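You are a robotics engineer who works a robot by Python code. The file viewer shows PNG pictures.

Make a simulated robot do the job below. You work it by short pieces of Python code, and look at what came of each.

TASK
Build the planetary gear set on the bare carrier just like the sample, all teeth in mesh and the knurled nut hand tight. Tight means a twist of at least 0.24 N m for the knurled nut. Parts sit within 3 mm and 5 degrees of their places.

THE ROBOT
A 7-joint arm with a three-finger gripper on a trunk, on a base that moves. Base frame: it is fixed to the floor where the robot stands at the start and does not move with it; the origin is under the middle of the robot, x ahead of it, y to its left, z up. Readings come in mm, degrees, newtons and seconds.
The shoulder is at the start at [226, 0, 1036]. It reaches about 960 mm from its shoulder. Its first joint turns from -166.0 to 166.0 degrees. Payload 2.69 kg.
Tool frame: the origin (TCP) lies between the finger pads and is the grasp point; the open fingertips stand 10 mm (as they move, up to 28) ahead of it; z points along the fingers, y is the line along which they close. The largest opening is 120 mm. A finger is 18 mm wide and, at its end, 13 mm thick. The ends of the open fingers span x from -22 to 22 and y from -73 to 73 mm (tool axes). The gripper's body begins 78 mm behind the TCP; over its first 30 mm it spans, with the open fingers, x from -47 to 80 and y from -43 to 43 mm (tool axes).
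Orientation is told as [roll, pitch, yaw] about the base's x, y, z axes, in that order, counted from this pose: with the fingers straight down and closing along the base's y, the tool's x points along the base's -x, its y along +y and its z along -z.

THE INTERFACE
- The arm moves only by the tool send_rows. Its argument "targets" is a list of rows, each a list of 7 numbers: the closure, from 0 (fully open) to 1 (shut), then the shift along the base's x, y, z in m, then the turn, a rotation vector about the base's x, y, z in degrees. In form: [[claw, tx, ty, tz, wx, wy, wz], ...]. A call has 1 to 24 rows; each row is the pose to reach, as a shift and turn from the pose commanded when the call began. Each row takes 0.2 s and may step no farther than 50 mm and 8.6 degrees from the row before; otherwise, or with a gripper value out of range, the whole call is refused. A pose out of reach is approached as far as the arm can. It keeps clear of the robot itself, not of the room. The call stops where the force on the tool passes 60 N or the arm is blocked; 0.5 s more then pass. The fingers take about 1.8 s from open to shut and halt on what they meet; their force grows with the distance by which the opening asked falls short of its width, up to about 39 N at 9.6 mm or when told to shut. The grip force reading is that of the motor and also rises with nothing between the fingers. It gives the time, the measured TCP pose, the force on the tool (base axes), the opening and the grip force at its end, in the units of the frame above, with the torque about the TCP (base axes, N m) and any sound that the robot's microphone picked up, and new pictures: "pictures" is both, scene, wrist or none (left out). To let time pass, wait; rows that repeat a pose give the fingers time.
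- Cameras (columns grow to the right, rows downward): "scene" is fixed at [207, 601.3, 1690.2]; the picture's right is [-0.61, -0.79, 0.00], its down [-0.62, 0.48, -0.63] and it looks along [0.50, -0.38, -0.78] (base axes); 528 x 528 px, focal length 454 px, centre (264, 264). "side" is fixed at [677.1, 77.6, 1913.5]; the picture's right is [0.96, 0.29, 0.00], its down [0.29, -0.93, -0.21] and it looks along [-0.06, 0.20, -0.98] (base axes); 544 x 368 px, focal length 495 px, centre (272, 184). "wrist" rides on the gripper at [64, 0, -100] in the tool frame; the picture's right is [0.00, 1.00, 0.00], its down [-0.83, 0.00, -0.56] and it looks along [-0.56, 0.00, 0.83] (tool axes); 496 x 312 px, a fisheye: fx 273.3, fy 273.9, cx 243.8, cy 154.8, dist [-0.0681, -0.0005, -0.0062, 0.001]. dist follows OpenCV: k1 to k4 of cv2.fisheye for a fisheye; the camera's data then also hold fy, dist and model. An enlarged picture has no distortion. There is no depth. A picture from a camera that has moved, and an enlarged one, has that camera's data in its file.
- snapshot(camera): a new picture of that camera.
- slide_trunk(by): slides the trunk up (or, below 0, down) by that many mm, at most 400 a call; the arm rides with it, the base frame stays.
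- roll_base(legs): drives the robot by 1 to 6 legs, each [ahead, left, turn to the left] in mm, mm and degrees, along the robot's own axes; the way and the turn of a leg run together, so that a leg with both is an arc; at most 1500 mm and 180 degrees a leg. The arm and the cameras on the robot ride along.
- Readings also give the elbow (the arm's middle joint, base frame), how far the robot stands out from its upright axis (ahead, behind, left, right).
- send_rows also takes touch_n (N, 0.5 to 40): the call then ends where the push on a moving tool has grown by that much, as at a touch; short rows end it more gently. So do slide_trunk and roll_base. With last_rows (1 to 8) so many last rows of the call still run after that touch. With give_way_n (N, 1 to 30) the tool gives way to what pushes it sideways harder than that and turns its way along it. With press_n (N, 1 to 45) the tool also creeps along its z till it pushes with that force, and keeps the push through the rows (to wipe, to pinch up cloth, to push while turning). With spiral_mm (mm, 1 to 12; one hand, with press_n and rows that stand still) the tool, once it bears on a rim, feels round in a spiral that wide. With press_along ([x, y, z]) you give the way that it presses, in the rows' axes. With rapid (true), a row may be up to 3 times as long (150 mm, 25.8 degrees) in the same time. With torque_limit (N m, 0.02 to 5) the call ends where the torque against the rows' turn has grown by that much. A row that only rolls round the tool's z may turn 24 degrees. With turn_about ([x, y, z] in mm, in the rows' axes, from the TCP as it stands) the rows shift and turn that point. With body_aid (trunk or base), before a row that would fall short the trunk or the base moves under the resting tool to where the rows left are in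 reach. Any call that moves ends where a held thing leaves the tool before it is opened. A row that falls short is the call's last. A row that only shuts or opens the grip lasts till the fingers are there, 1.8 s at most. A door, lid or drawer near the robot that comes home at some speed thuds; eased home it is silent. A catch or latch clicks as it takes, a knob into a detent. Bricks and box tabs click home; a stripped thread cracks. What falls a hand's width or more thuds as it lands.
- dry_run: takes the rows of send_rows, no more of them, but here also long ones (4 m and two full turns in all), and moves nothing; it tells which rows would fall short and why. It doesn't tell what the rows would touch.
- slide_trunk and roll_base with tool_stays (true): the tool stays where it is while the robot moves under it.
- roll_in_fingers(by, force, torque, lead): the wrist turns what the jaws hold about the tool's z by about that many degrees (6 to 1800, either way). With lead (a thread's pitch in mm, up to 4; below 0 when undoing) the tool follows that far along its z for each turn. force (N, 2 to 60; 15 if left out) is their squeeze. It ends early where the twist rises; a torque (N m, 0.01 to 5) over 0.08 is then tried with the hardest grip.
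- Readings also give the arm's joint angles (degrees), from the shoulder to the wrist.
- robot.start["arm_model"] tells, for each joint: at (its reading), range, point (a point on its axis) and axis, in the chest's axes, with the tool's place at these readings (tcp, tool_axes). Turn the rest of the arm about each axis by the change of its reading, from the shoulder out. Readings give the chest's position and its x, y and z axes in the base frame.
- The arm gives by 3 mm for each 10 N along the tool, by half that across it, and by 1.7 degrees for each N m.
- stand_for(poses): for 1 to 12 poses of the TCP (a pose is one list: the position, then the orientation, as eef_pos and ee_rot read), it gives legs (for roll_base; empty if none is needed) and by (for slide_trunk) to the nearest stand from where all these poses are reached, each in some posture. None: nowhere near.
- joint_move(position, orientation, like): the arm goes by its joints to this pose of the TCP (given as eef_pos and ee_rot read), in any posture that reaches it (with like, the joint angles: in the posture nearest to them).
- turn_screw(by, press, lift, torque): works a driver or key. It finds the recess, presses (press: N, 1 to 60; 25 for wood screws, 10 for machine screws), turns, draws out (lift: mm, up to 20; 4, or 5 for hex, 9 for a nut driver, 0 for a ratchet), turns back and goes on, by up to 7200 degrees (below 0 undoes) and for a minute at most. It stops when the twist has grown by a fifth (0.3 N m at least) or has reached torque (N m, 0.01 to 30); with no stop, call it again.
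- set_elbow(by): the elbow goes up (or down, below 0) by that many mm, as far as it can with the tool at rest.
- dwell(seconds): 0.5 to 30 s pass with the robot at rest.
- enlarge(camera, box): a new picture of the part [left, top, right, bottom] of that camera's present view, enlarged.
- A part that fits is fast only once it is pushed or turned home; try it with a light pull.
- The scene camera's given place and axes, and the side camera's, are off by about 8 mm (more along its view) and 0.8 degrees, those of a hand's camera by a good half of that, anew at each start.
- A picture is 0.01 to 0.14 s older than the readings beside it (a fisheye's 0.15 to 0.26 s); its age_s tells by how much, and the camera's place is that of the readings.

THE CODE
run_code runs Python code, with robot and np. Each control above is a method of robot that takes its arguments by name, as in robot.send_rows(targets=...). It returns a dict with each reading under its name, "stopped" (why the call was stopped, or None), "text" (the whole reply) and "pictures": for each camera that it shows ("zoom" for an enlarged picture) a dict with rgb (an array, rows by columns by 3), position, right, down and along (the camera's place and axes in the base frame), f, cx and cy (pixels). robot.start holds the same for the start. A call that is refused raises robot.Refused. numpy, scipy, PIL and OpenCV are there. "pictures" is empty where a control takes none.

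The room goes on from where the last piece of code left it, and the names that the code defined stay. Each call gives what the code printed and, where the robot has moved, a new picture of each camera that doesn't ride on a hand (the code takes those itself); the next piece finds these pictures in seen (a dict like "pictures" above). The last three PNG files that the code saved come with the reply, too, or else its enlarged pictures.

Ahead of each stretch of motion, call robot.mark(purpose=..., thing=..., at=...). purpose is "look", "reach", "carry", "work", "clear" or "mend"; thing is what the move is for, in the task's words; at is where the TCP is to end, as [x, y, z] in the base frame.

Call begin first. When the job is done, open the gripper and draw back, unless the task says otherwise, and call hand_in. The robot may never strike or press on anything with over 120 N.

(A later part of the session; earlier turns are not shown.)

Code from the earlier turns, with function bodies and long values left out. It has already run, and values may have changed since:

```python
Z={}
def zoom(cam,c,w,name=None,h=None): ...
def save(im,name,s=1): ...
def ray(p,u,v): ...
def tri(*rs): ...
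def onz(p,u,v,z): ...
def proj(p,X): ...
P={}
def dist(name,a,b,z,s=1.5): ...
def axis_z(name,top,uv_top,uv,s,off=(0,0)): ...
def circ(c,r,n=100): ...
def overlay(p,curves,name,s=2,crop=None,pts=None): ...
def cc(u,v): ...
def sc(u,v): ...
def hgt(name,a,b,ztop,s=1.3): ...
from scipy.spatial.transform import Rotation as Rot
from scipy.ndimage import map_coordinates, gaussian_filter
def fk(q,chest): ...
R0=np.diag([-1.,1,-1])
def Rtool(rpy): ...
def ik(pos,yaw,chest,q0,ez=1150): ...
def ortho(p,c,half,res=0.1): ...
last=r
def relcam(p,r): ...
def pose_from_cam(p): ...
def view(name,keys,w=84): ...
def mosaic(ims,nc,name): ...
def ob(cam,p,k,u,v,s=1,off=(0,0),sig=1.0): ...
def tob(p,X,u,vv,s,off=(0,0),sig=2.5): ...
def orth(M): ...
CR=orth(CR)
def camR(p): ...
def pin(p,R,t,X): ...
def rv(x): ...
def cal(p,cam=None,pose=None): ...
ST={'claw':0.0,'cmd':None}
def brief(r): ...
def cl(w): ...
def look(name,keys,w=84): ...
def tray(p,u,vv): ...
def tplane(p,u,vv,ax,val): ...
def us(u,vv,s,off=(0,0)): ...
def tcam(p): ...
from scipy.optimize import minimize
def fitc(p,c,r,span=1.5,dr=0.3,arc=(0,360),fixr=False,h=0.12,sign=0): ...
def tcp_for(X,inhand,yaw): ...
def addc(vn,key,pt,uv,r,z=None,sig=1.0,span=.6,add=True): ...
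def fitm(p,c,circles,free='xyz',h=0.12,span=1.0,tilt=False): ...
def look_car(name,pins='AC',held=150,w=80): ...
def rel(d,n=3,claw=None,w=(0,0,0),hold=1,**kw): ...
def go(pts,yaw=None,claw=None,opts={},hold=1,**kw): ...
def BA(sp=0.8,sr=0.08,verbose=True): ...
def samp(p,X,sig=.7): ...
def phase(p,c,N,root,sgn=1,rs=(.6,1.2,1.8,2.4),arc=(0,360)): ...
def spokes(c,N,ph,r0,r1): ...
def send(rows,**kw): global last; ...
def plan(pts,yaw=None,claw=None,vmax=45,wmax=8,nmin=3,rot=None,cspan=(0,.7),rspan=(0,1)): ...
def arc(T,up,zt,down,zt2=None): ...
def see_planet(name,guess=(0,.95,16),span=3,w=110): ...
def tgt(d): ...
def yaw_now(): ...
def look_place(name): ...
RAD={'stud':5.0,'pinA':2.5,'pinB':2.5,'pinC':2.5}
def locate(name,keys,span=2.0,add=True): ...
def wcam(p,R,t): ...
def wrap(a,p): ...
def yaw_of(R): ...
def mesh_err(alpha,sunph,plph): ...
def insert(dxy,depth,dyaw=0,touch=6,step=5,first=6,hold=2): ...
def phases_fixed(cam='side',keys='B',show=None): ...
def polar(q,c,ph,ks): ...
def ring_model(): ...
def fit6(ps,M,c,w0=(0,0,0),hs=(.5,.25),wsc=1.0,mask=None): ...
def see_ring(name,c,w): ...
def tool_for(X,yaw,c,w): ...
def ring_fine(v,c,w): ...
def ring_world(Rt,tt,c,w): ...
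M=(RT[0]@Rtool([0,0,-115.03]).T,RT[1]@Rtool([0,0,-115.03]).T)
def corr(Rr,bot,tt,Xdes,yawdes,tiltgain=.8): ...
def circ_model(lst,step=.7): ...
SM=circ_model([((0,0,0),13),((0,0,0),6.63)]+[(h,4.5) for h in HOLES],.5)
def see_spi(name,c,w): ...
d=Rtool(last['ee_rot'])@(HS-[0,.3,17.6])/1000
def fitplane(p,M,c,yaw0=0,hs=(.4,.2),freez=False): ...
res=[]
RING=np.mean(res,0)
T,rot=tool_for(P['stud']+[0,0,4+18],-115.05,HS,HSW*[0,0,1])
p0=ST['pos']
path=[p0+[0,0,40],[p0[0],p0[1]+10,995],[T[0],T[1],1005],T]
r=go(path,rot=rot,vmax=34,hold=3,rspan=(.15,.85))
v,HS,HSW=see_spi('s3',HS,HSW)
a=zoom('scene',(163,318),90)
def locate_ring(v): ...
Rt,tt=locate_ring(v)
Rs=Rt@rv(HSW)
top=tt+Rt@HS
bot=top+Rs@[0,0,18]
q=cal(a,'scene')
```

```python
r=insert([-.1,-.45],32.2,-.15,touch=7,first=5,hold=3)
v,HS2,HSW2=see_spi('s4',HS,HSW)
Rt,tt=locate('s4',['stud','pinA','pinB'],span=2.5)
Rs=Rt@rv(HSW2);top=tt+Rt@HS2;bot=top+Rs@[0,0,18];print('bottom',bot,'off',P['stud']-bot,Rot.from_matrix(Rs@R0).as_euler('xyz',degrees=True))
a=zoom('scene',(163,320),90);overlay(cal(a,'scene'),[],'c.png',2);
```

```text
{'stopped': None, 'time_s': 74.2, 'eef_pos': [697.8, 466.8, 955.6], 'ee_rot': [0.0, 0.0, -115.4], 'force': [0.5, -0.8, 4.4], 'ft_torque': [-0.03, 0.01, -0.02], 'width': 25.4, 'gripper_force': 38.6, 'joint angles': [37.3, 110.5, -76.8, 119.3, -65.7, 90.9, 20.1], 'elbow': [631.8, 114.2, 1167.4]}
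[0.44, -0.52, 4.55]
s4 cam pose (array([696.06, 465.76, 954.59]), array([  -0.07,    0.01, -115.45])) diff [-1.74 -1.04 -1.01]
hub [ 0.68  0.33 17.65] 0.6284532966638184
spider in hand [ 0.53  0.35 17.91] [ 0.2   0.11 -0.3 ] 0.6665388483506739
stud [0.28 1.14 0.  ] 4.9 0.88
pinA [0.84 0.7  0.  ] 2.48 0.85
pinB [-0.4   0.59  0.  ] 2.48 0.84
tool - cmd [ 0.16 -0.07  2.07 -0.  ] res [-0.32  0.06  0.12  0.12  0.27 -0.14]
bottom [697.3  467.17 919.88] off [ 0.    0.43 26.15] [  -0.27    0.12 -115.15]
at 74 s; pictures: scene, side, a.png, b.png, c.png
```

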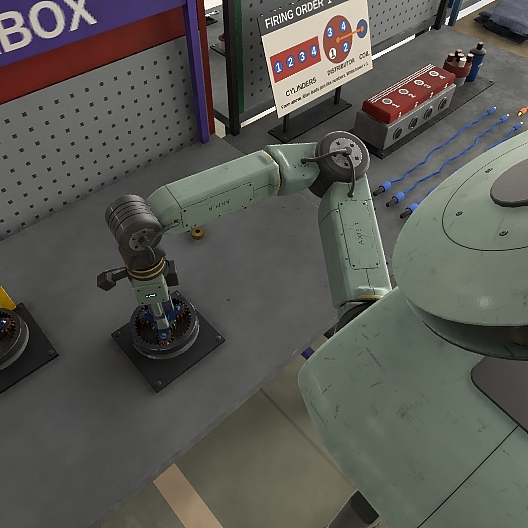

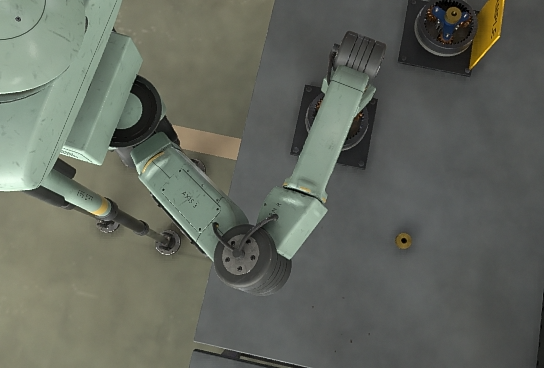

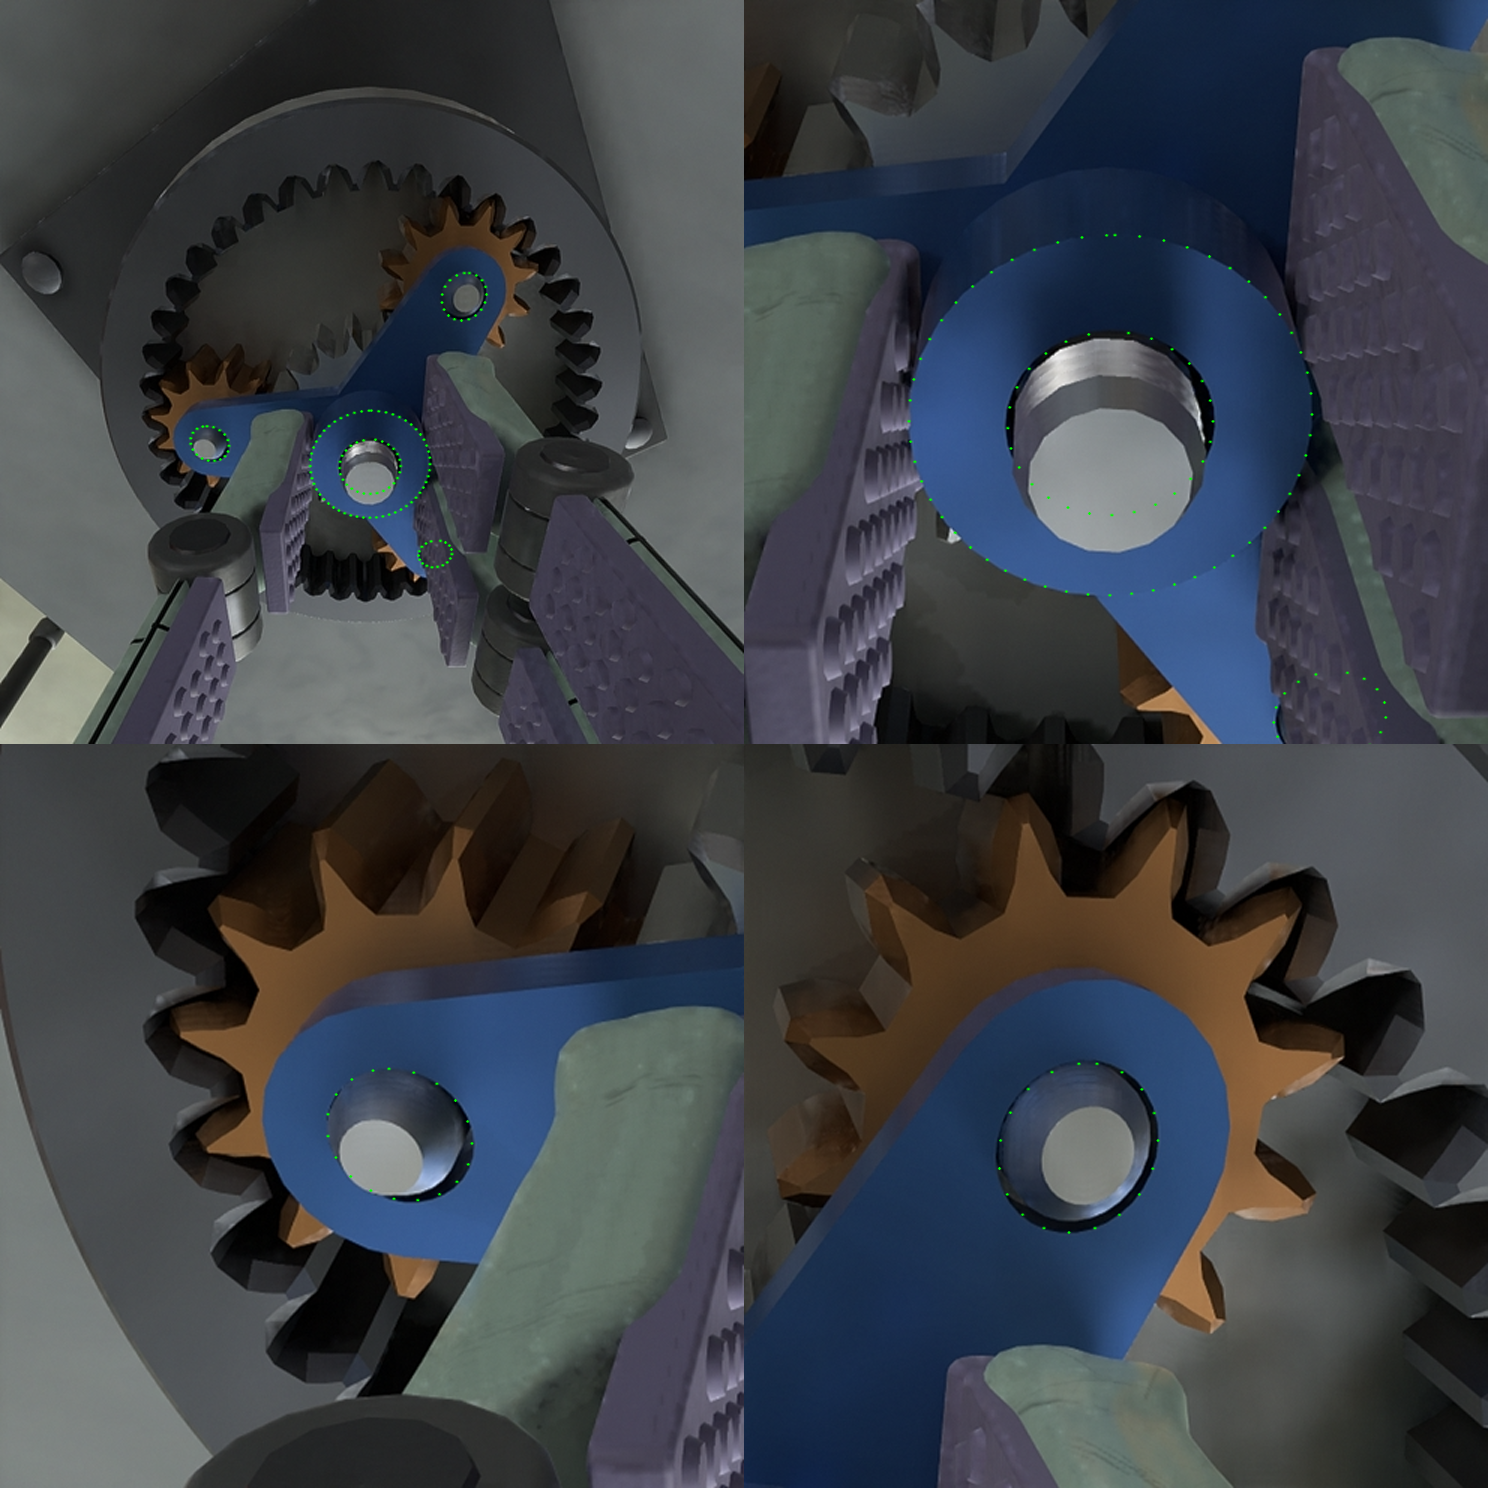

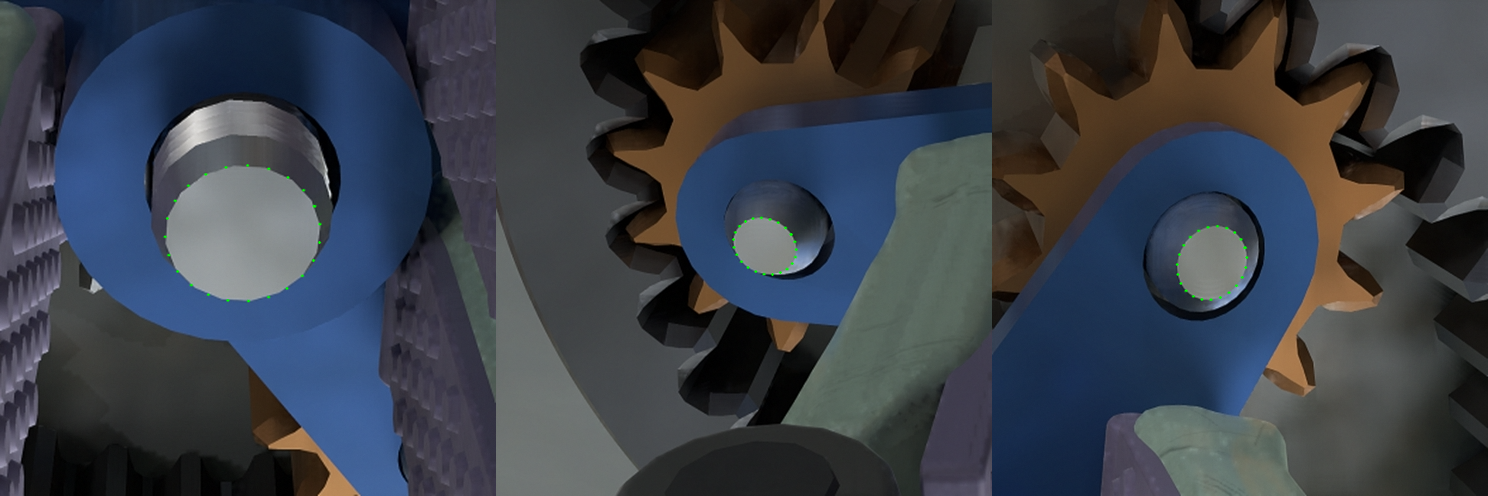

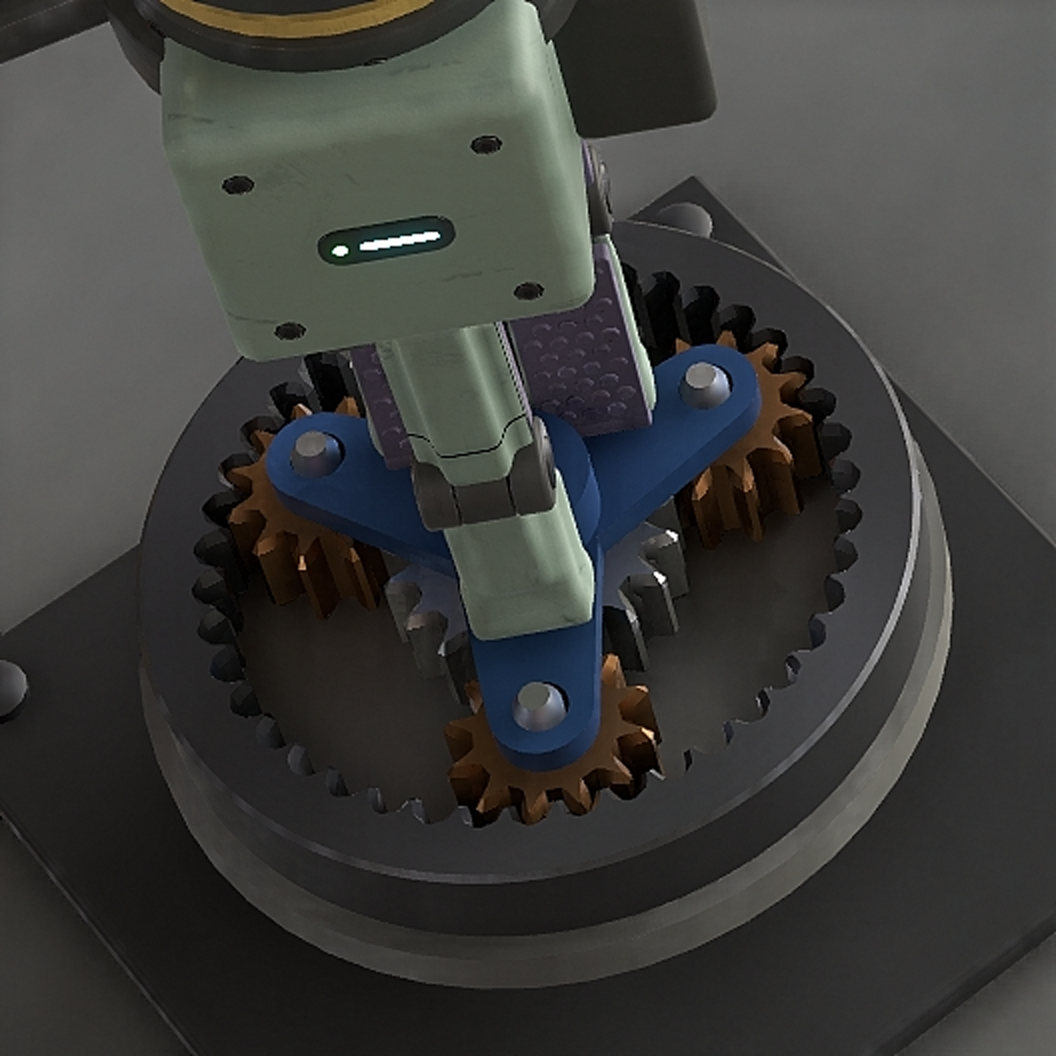

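```python
robot.mark(purpose='clear',thing='blue spider (carrier top)',at=(ST['pos']+[0,0,35]).round(1).tolist())
r=send([[cl(33),0,0,0,0,0,0]]);brief(r)
yw=-30
T=tcp_for([907.6,261.7,864.0],[0,.26,16.8],yw);print(T,yw)
p0=ST['pos'];path=[p0+[0,0,30],[p0[0],p0[1],1002],[T[0],T[1],975],T+[0,0,30],T]
kw=dict(vmax=44,cspan=(.2,.6),rspan=(.08,.95),wmax=8.4)
rows=plan(path,yw,cl(46),**kw);print(rows[:,1:4]*1000+ST['pos']);dr=robot.dry_run(targets=rows.tolist())['text'];print(dr)
assert dr.startswith('every row')
robot.mark(purpose='reach',thing='knurled nut',at=T.round(1).tolist())
r=go(path,yw,cl(46),hold=2,**kw)
v=look('n1',[]);v['held']=zoom('wrist',(254,118),110);q=tcam(v['held'])
c,rr,s_=fitc(q,[0,.26,16.8],6.1,span=3);print(c,rr,s_);c2,rr2,s_=fitc(q,c,15.4,span=.3,dr=.5);print(c2,rr2,s_)
overlay(q,[circ(c,rr,30),circ(c2,rr2,60),circ(c2+[0,0,14],rr2,60)],'a.png',2)
for nm,cam in [('s_nut','side'),('c_nut','scene')]:
    qq=cal(Z[nm],cam);print(fitc(qq,P['nut'],6.1,span=.6,h=.2),fitc(qq,P['nut'],15.4,span=.6,dr=.5,h=.2))
a=zoom('side',(337,119),100);save(a['rgb'],'c.png',2.5)
```

```text
{'stopped': None, 'time_s': 75.2, 'eef_pos': [697.8, 466.8, 955.6], 'ee_rot': [0.0, 0.0, -115.4], 'force': [-0.4, 0.1, 0.8], 'ft_torque': [0.02, -0.02, 0.02], 'width': 32.4, 'gripper_force': 0.0, 'joint angles': [37.3, 110.6, -76.7, 119.3, -65.6, 90.9, 20.1], 'elbow': [631.8, 114.2, 1167.4]}
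[907.47 261.47 880.8 ] -30
[[696.68 466.83 958.52]
 [696.68 466.83 972.54]
 [697.44 466.09 994.25]
 [717.7  446.35 996.51]
 [741.1  423.55 995.19]
 [765.62 399.67 992.84]
 [790.12 375.8  990.  ]
 [814.6  351.95 986.78]
 [839.   328.18 982.56]
 [863.22 304.59 976.69]
 [886.9  281.51 967.63]
 [906.1  262.81 949.97]
 [907.47 261.47 921.76]
 [907.47 261.47 899.62]
 [907.47 261.47 885.6 ]
 [907.47 261.47 880.8 ]]
every row is in reach
{'stopped': None, 'time_s': 78.9, 'eef_pos': [906.7, 262.2, 880.4], 'ee_rot': [-0.1, 0.3, -30.0], 'force': [-0.8, 0.4, 0.1], 'ft_torque': [0.0, 0.0, 0.02], 'width': 45.8, 'gripper_force': 0.0, 'joint angles': [46.5, 96.1, -84.9, 87.2, -83.9, 95.5, -108.7], 'elbow': [615.3, 53.7, 1081.7]}
n1 cam pose (array([908.3 , 262.24, 881.7 ]), array([ -0.14,   0.25, -30.16])) diff [1.6  0.04 1.3 ]
[ 0.58 -0.22 16.8 ] 6.258107090759566 0.9155372181426122
[ 0.58 -0.23 16.8 ] 15.799677978064821 0.7176855100048009
(array([907.27, 261.92, 863.09]), np.float64(6.212588883982624), np.float64(0.8923169674896669)) (array([907.27, 261.88, 863.09]), np.float64(15.899993977824755), np.float64(0.649945524367056))
(array([907.47, 261.95, 863.09]), np.float64(6.241962695011098), np.float64(0.8449764347892461)) (array([907.43, 261.99, 863.09]), np.float64(15.899819152313269), np.float64(0.6383638311091495))
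at 79 s; pictures: scene, side, a.png, c.png
```

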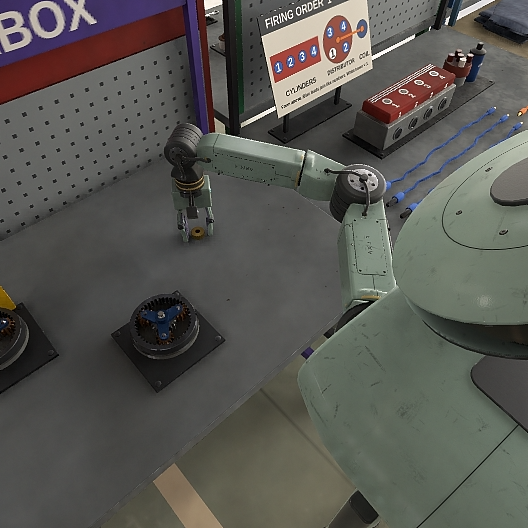

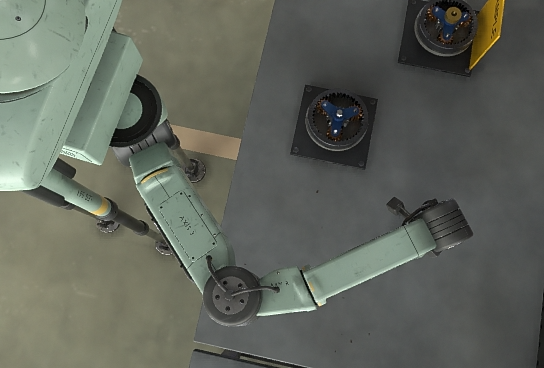

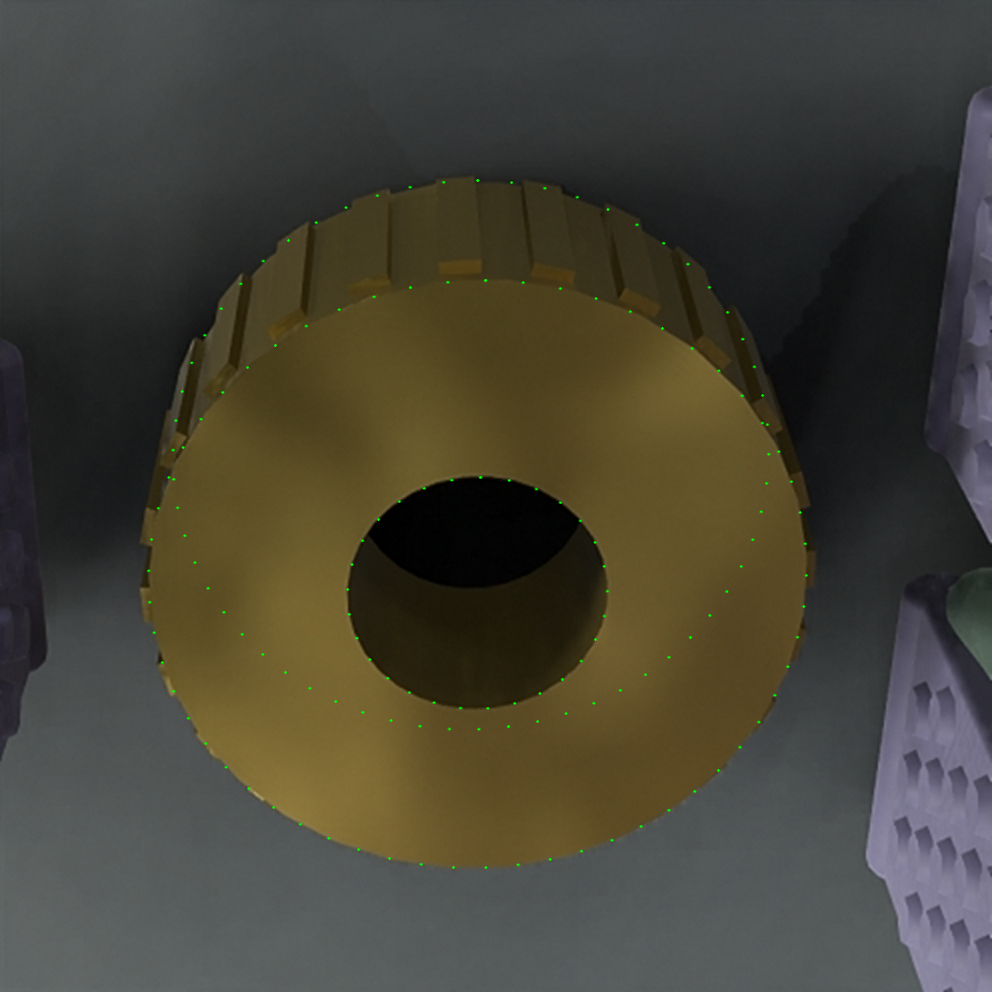

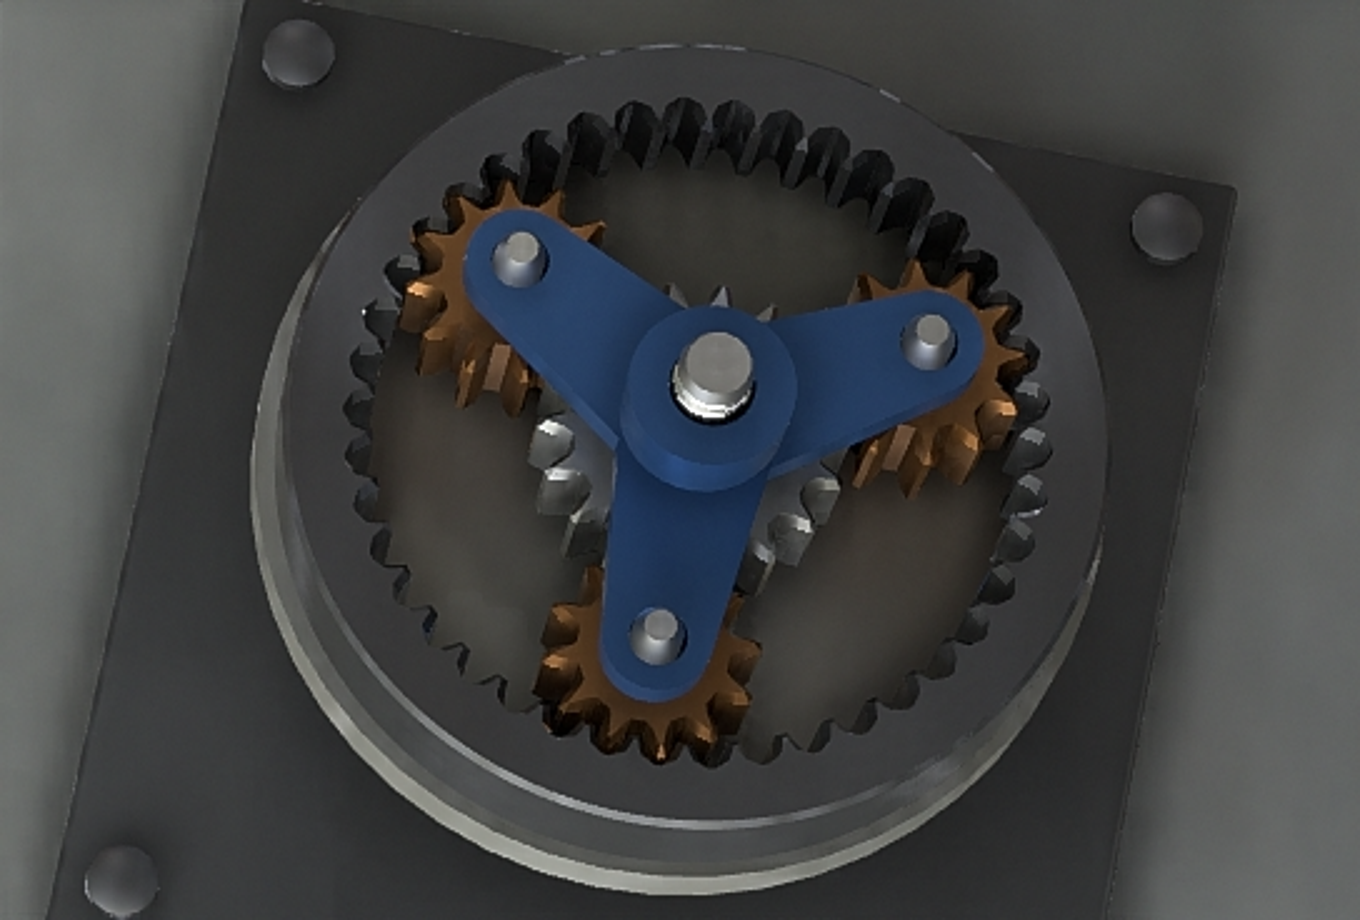

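```python
r=send([[cl(18),0,0,0,0,0,0]]*2);brief(r)
NU=[(15.93,0),(6.29,0)]
def see_nut(name,c,span=1):
    v=look(name,[]);v['held']=zoom('wrist',(254,118),110);v['wide']=zoom('wrist',(250,100),290);q=tcam(v['held'])
    c,s_=fitm(q,c,NU,span=span);print('nut in hand',c,s_)
    mosaic([overlay(tcam(v[k]),[circ(c,6.29,20),circ(c,15.93,40)],None,1.5) for k in ('held','wide')],2,'a.png');return v,c
v,HN=see_nut('n2',[.1,.26,17.7])
assert abs(last['width']-31.5)<2
yw=60
T=tcp_for(P['stud']+[0,0,3],HN+[0,0,14],yw);print(T)
robot.mark(purpose='carry',thing='knurled nut',at=(T-[0,0,5]).round(1).tolist())
p0=ST['pos'];path=[p0+[0,0,35],[p0[0],p0[1],975],[T[0],T[1],1005],T]
kw=dict(vmax=36,rspan=(.08,.95),wmax=8.4)
rows=plan(path,yw,**kw);print(rows[:,1:4]*1000+ST['pos']);dr=robot.dry_run(targets=rows.tolist())['text'];print(dr)
assert dr.startswith('every row')
r=go(path,yw,hold=3,**kw);print(r['text'])
v,HN=see_nut('n3',HN)
Rt,tt=locate_ring(v);print('ring-based off',P['stud']-(tt+Rt@(HN+[0,0,14])))
```

```text
{'stopped': None, 'time_s': 80.1, 'eef_pos': [906.7, 262.2, 880.6], 'ee_rot': [-0.1, 0.3, -30.1], 'force': [0.1, 0.5, 0.2], 'ft_torque': [0.01, -0.03, 0.01], 'width': 31.1, 'gripper_force': 38.6, 'joint angles': [46.5, 96.1, -84.9, 87.2, -83.9, 95.5, -108.6], 'elbow': [615.3, 53.7, 1081.7]}
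n2 cam pose (array([908.32, 262.21, 881.91]), array([ -0.14,   0.24, -30.18])) diff [1.62 0.01 1.31]
nut in hand [ 0.21  0.13 17.87] 0.7798413242054968
[697.53 467.71 980.89]
[[907.47 261.47 884.71]
 [907.47 261.47 896.16]
 [907.47 261.47 914.37]
 [907.47 261.47 938.07]
 [899.19 269.61 960.88]
 [879.76 288.7  971.96]
 [859.16 308.93 978.84]
 [838.28 329.45 983.84]
 [817.28 350.08 987.73]
 [796.21 370.77 990.88]
 [775.11 391.5  993.44]
 [754.11 412.13 995.21]
 [734.47 431.43 995.73]
 [717.59 448.   994.5 ]
 [704.88 460.49 990.92]
 [698.25 467.01 984.62]
 [697.53 467.71 980.89]]
every row is in reach
{'stopped': None, 'time_s': 84.2, 'eef_pos': [698.8, 467.9, 980.5], 'ee_rot': [0.1, 0.3, 59.9], 'force': [0.0, 0.6, -1.0], 'ft_torque': [0.0, 0.02, 0.0], 'width': 31.1, 'gripper_force': 38.5, 'joint angles': [34.1, 103.4, -69.5, 117.0, -68.3, 101.6, -152.3], 'elbow': [647.9, 120.8, 1130.5]}
time_s: 84.2
eef_pos: [698.8, 467.9, 980.5]
ee_rot: [0.1, 0.3, 59.9]
force: [0.0, 0.6, -1.0]
mean force: [0.55, 0.17, -0.83]
ft_torque: [0.0, 0.02, 0.0]
width: 31.1
gripper_force: 38.5
joint angles: [34.1, 103.4, -69.5, 117.0, -68.3, 101.6, -152.3]
elbow: [647.9, 120.8, 1130.5]
joints allow a turn about the tool's z of: [330.0, -20.0]
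trunk travel left (down, up): [-613.0, 0.0]
robot x, y, heading: [120.4, 287.8, -0.0]
stands out: [631.0, 306.0, 306.0, 306.0]
chest position: [243.9, 287.1, 1036.1]
chest axes: [[1.0, 0.0019, -0.0001], [-0.0019, 1.0, 0.0], [0.0001, 0.0, 1.0]]
n3 cam pose (array([697.27, 469.93, 980.85]), array([-0.03,  0.22, 59.8 ])) diff [-1.53  2.03  0.35]
nut in hand [ 0.21  0.15 17.87] 0.7559474358070164
ring seen [-0.16  0.15 -1.26] -0.13862859577990946 0.6154736441422014
ring-based off [-0.09  0.25 -4.26]
at 84 s; pictures: scene, side, a.png
```

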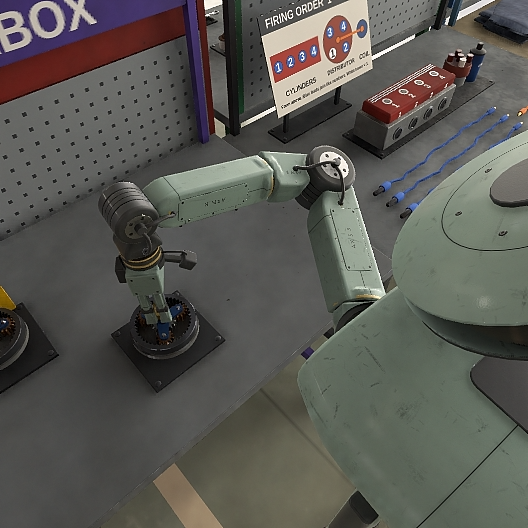

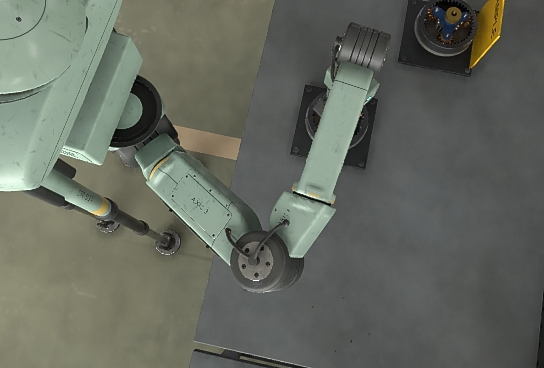

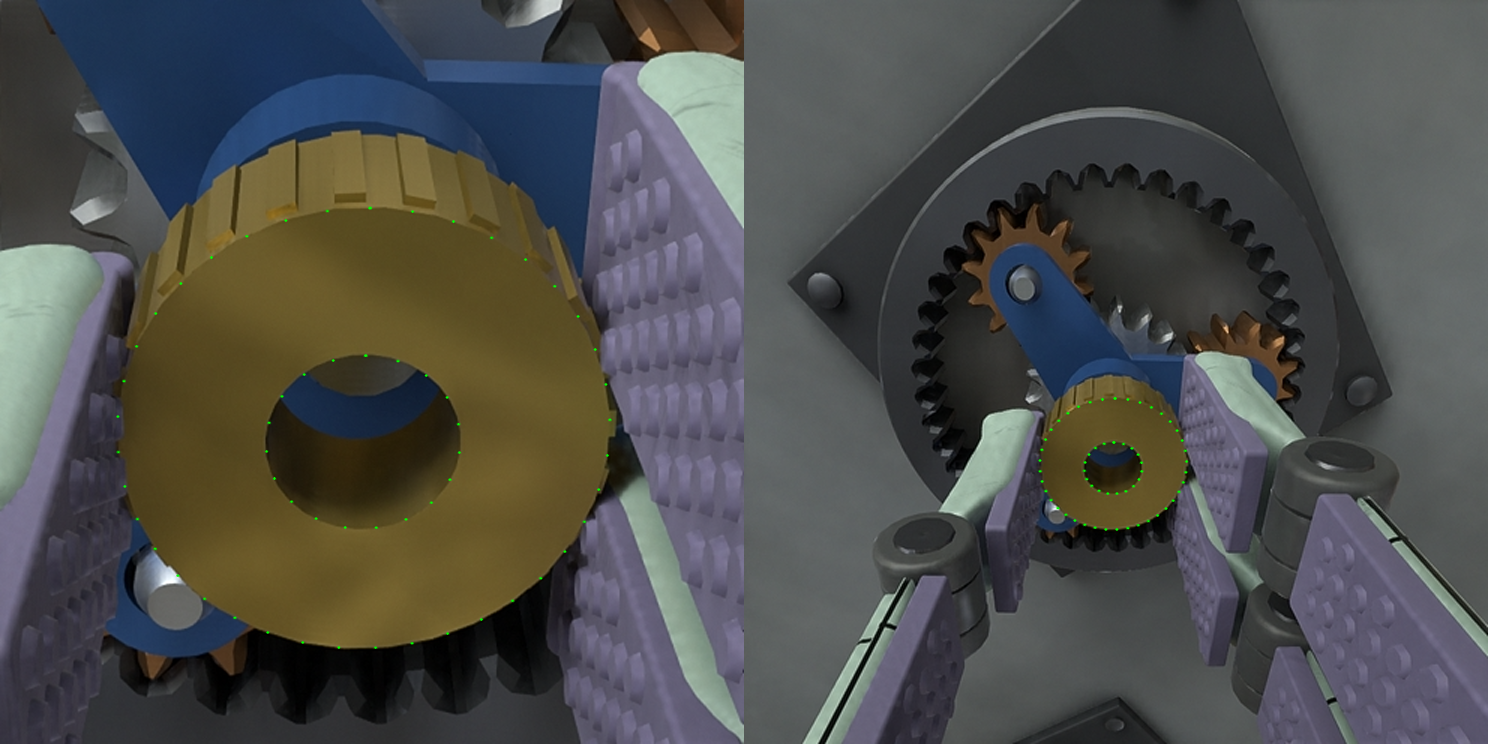

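```python
Rt,tt=locate('n3',['pinB','pinC'],span=1.5);d=P['stud']-(tt+Rt@(HN+[0,0,14]));print(d)
assert np.abs(d[:2]).max()<1
r=insert((d[:2]+[-.09,.25])/2,10,0,touch=4,first=3,step=1.5,hold=2)
v,HN=see_nut('n4',HN)
Rt,tt=locate('n4',['stud','pinB','pinC'],span=2.5);print('nut bottom',tt+Rt@(HN+[0,0,14]),P['stud'])
```

```text
pinB [-0.59 -0.1   0.  ] 2.52 0.82
pinC [-0.54  0.12  0.  ] 2.52 0.83
tool - cmd [ 0.43 -0.15  0.44  0.02] res [ 0.17  0.02 -0.17 -0.  ]
[-0.37  0.24 -3.45]
time_s: 85.8
eef_pos: [698.0, 467.8, 973.9]
ee_rot: [0.0, 0.1, 60.0]
force: [-0.2, 0.5, 0.6]
ft_torque: [-0.03, -0.02, 0.04]
width: 31.1
gripper_force: 38.6
joint angles: [34.1, 103.0, -70.1, 117.5, -68.8, 101.2, -152.2]
elbow: [653.2, 119.9, 1129.0]
joints allow a turn about the tool's z of: [330.0, -20.0]
trunk travel left (down, up): [-613.0, 0.0]
robot x, y, heading: [120.4, 287.8, -0.0]
stands out: [631.0, 306.0, 306.0, 306.0]
chest position: [243.8, 287.2, 1036.1]
chest axes: [[1.0, 0.0018, 0.0], [-0.0018, 1.0, 0.0], [0.0, 0.0, 1.0]]
stopped in row 6: the force on the tool changed by as much as was asked; the commanded pose now lies on the row's line, as far along as the tool got
{'stopped': "stopped in row 6: the force on the tool changed by as much as was asked; the commanded pose now lies on the row's line, as far along as the tool got", 'time_s': 85.8, 'eef_pos': [698.0, 467.8, 973.9], 'ee_rot': [0.0, 0.1, 60.0], 'force': [-0.2, 0.5, 0.6], 'ft_torque': [-0.03, -0.02, 0.04], 'width': 31.1, 'gripper_force': 38.6, 'joint angles': [34.1, 103.0, -70.1, 117.5, -68.8, 101.2, -152.2], 'elbow': [653.2, 119.9, 1129.0]}
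None
n4 cam pose (array([695.79, 470.59, 973.74]), array([-0.05,  0.23, 59.81])) diff [-2.21  2.79 -0.16]
nut in hand [ 0.19  0.17 18.  ] 0.728478876947742
stud [ 0.17 -0.4   0.  ] 4.9 0.48
pinB [-0.13 -0.7   0.  ] 2.5 0.83
pinC [0.11 0.09 0.  ] 2.5 0.83
tool - cmd [-0.47 -0.21  1.53  0.06] res [-0.12 -0.37  0.44  0.46 -0.24  0.02]
nut bottom [697.24 467.38 943.43] [697.31 467.6  946.02]
at 86 s; pictures: scene, side, a.png, b.png
```

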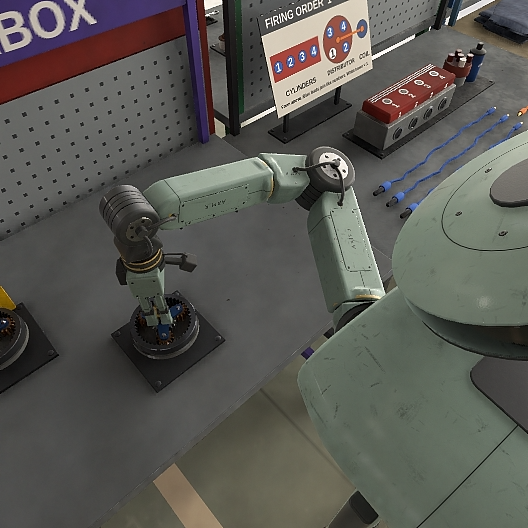

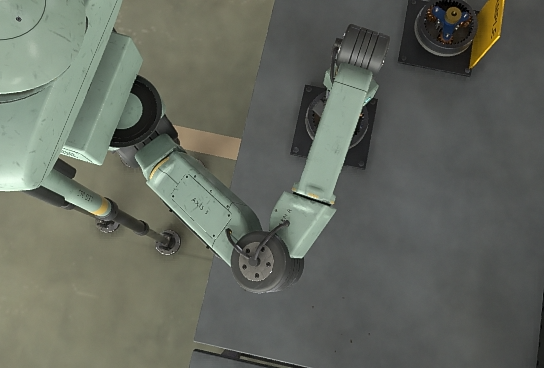

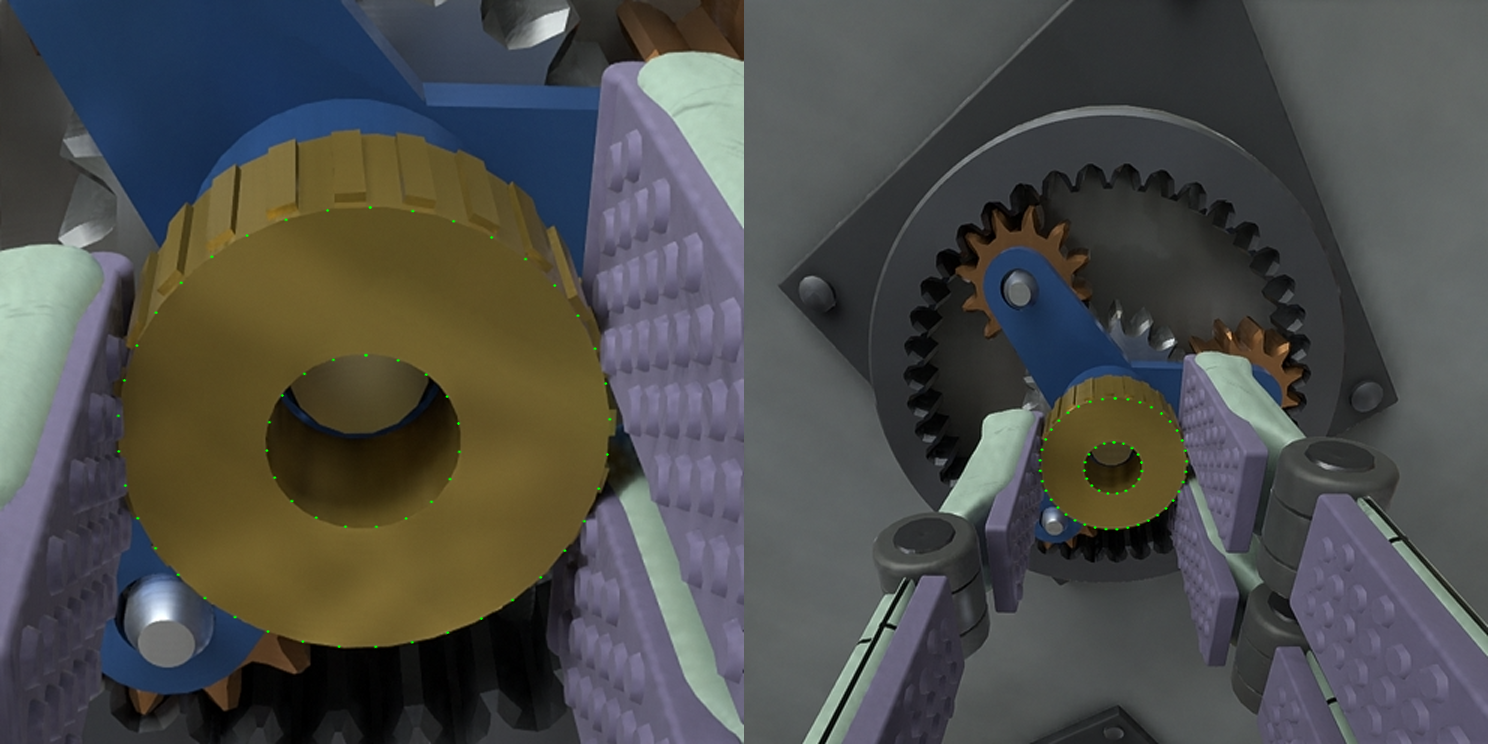

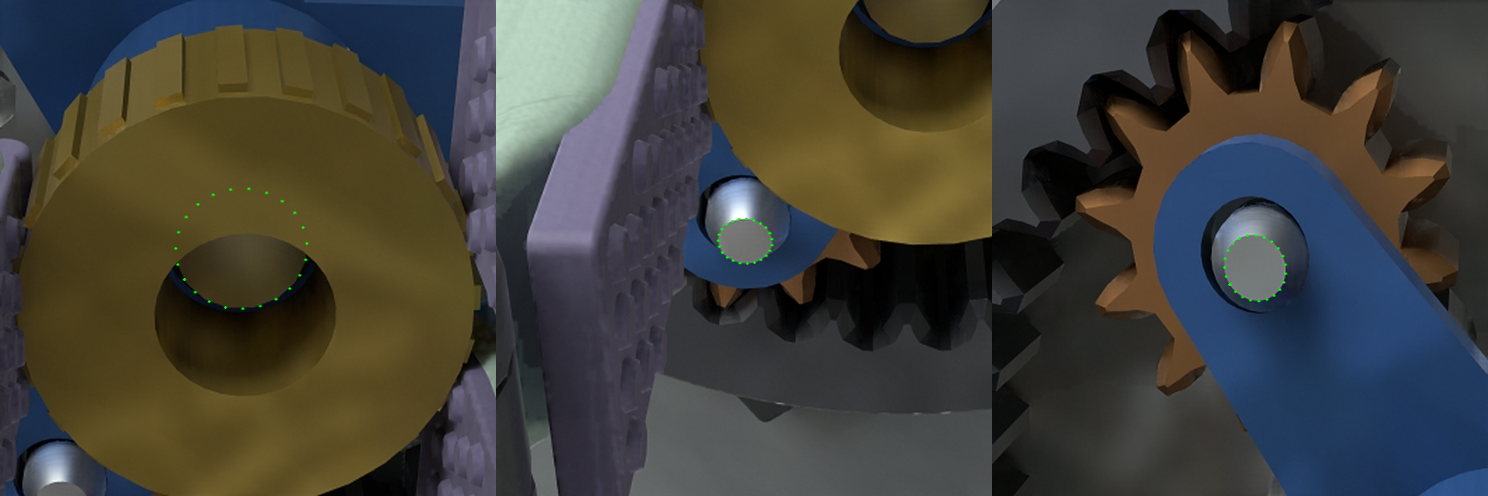

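```python
def roll_rows(total,claw,step=22,dz=0):
    for n in range(3,25):
        u=(np.arange(n)+.5)/n;vel=np.sin(np.pi/2*np.clip(np.minimum(u,1-u)/.15,0,1));s=np.cumsum(vel)/vel.sum()
        if np.diff(np.r_[0,s]).max()*abs(total)<=step: break
    return [[claw,0,0,dz*a/1000,0,0,total*a] for a in s]
rows=roll_rows(-315,ST['claw']);dr=robot.dry_run(targets=[[float(x) for x in w] for w in rows])['text'];print(len(rows),dr)
assert dr.startswith('every row')
robot.mark(purpose='work',thing='knurled nut',at=[697.4,467.6,970.0])
r=send(rows+[rows[-1]]*2,press_n=5,torque_limit=0.3)
v,HN=see_nut('n5',HN)
Rt,tt=locate_ring(v);print('nut bottom',tt+Rt@(HN+[0,0,14]),P['stud'])
```

```text
17 every row is in reach
time_s: 90.0
eef_pos: [696.9, 467.1, 972.8]
ee_rot: [0.0, 0.2, 104.7]
force: [-0.7, 0.1, 6.3]
mean force: [0.2, 0.2, 4.53]
ft_torque: [-0.04, 0.03, 0.03]
width: 31.1
gripper_force: 38.8
joint angles: [40.1, 125.0, -81.7, 117.7, -55.3, 80.8, 152.6]
elbow: [589.1, 126.2, 1244.5]
joints allow a turn about the tool's z of: [20.0, -340.0]
trunk travel left (down, up): [-613.0, 0.0]
robot x, y, heading: [120.4, 287.8, -0.0]
stands out: [626.0, 306.0, 306.0, 306.0]
chest position: [243.5, 287.0, 1036.3]
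chest axes: [[1.0, 0.0018, 0.0004], [-0.0018, 1.0, 0.0001], [-0.0004, -0.0001, 1.0]]
n5 cam pose (array([696.01, 469.82, 972.98]), array([ -0.17,   0.19, 104.62])) diff [-0.89  2.72  0.18]
nut in hand [ 0.22  0.13 17.89] 0.7674397421970537
ring seen [-0.17 -0.56 -2.03] -0.1721075413092404 0.6258092210252971
nut bottom [697.12 467.34 942.94] [697.31 467.6  946.02]
at 90 s; pictures: scene, side, a.png
```

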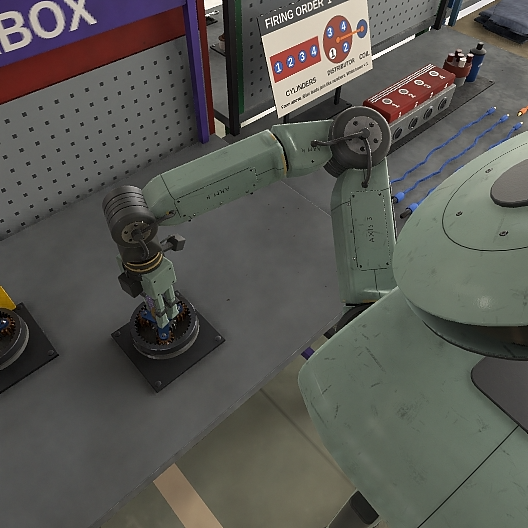

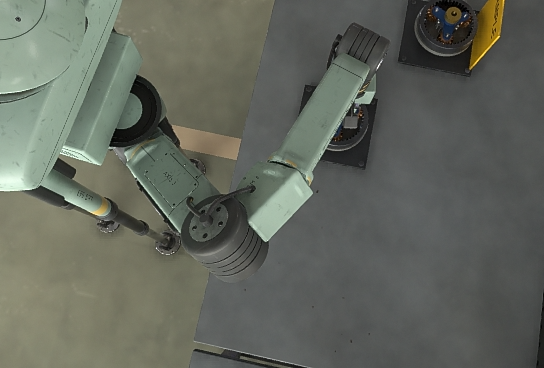

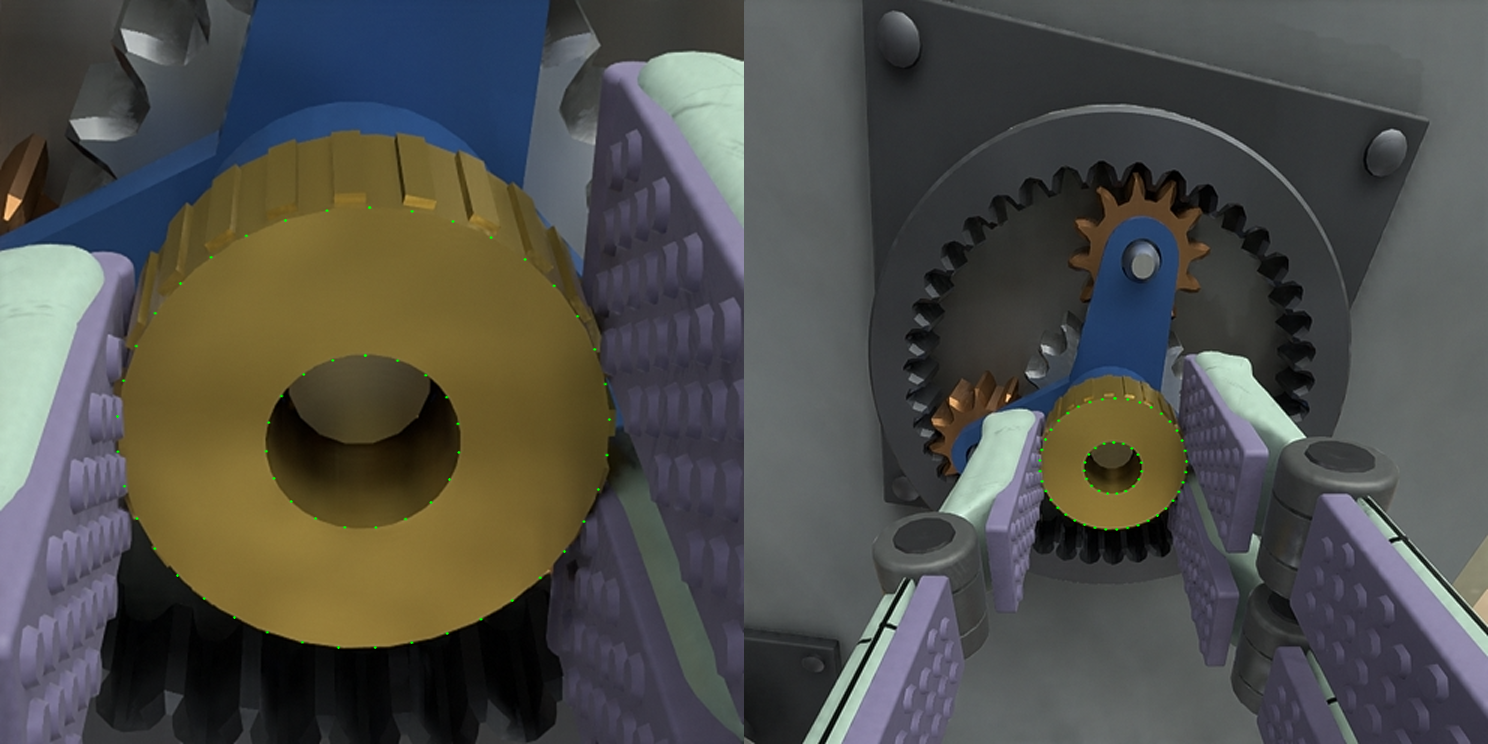

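```python
robot.mark(purpose='work',thing='knurled nut',at=[697.2,467.4,968.0])
r=robot.roll_in_fingers(by=1300,force=15,torque=0.35,lead=1.75);last=r;print(r['text'])
ST['pos']=np.array(r['eef_pos']);ST['rot']=Rot.from_euler('xyz',r['ee_rot'],degrees=True);ST['claw']=cl(r['width'])
v,HN=see_nut('n6',HN,span=2)
Rt,tt=locate_ring(v);print('nut bottom',tt+Rt@(HN+[0,0,14]),P['stud'])
a=zoom('scene',(163,320),90);overlay(cal(a,'scene'),[],'c.png',2);
```

```text
time_s: 130.2
eef_pos: [698.0, 469.1, 968.2]
ee_rot: [0.1, 0.3, -85.9]
force: [-0.4, -0.9, -0.7]
mean force: [-0.1, 0.13, -0.13]
ft_torque: [0.03, -0.02, -0.01]
width: 47.1
gripper_force: 0.1
joint angles: [33.8, 100.4, -69.3, 118.3, -70.6, 102.4, -5.4]
elbow: [655.2, 119.0, 1115.0]
trunk travel left (down, up): [-613.0, 0.0]
robot x, y, heading: [120.4, 287.8, -0.0]
stands out: [633.0, 306.0, 306.0, 306.0]
chest position: [243.8, 287.1, 1036.1]
chest axes: [[1.0, 0.0019, 0.0], [-0.0019, 1.0, 0.0], [0.0, 0.0, 1.0]]
fingers rolled: 790.0
strokes: 7
stopped: the twist at the wrist rose to the torque asked for
n6 cam pose (array([697.09, 465.72, 969.32]), array([ -0.02,   0.25, -85.86])) diff [-0.91 -3.38  1.12]
nut in hand [-0.11  0.18 16.82] 0.8620414852059409
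ring seen [ 1.05  1.25 -1.97] 0.08976325417722804 0.6416705400238419
nut bottom [697.11 467.88 939.35] [697.31 467.6  946.02]
at 130 s; pictures: scene, side, a.png, c.png
```

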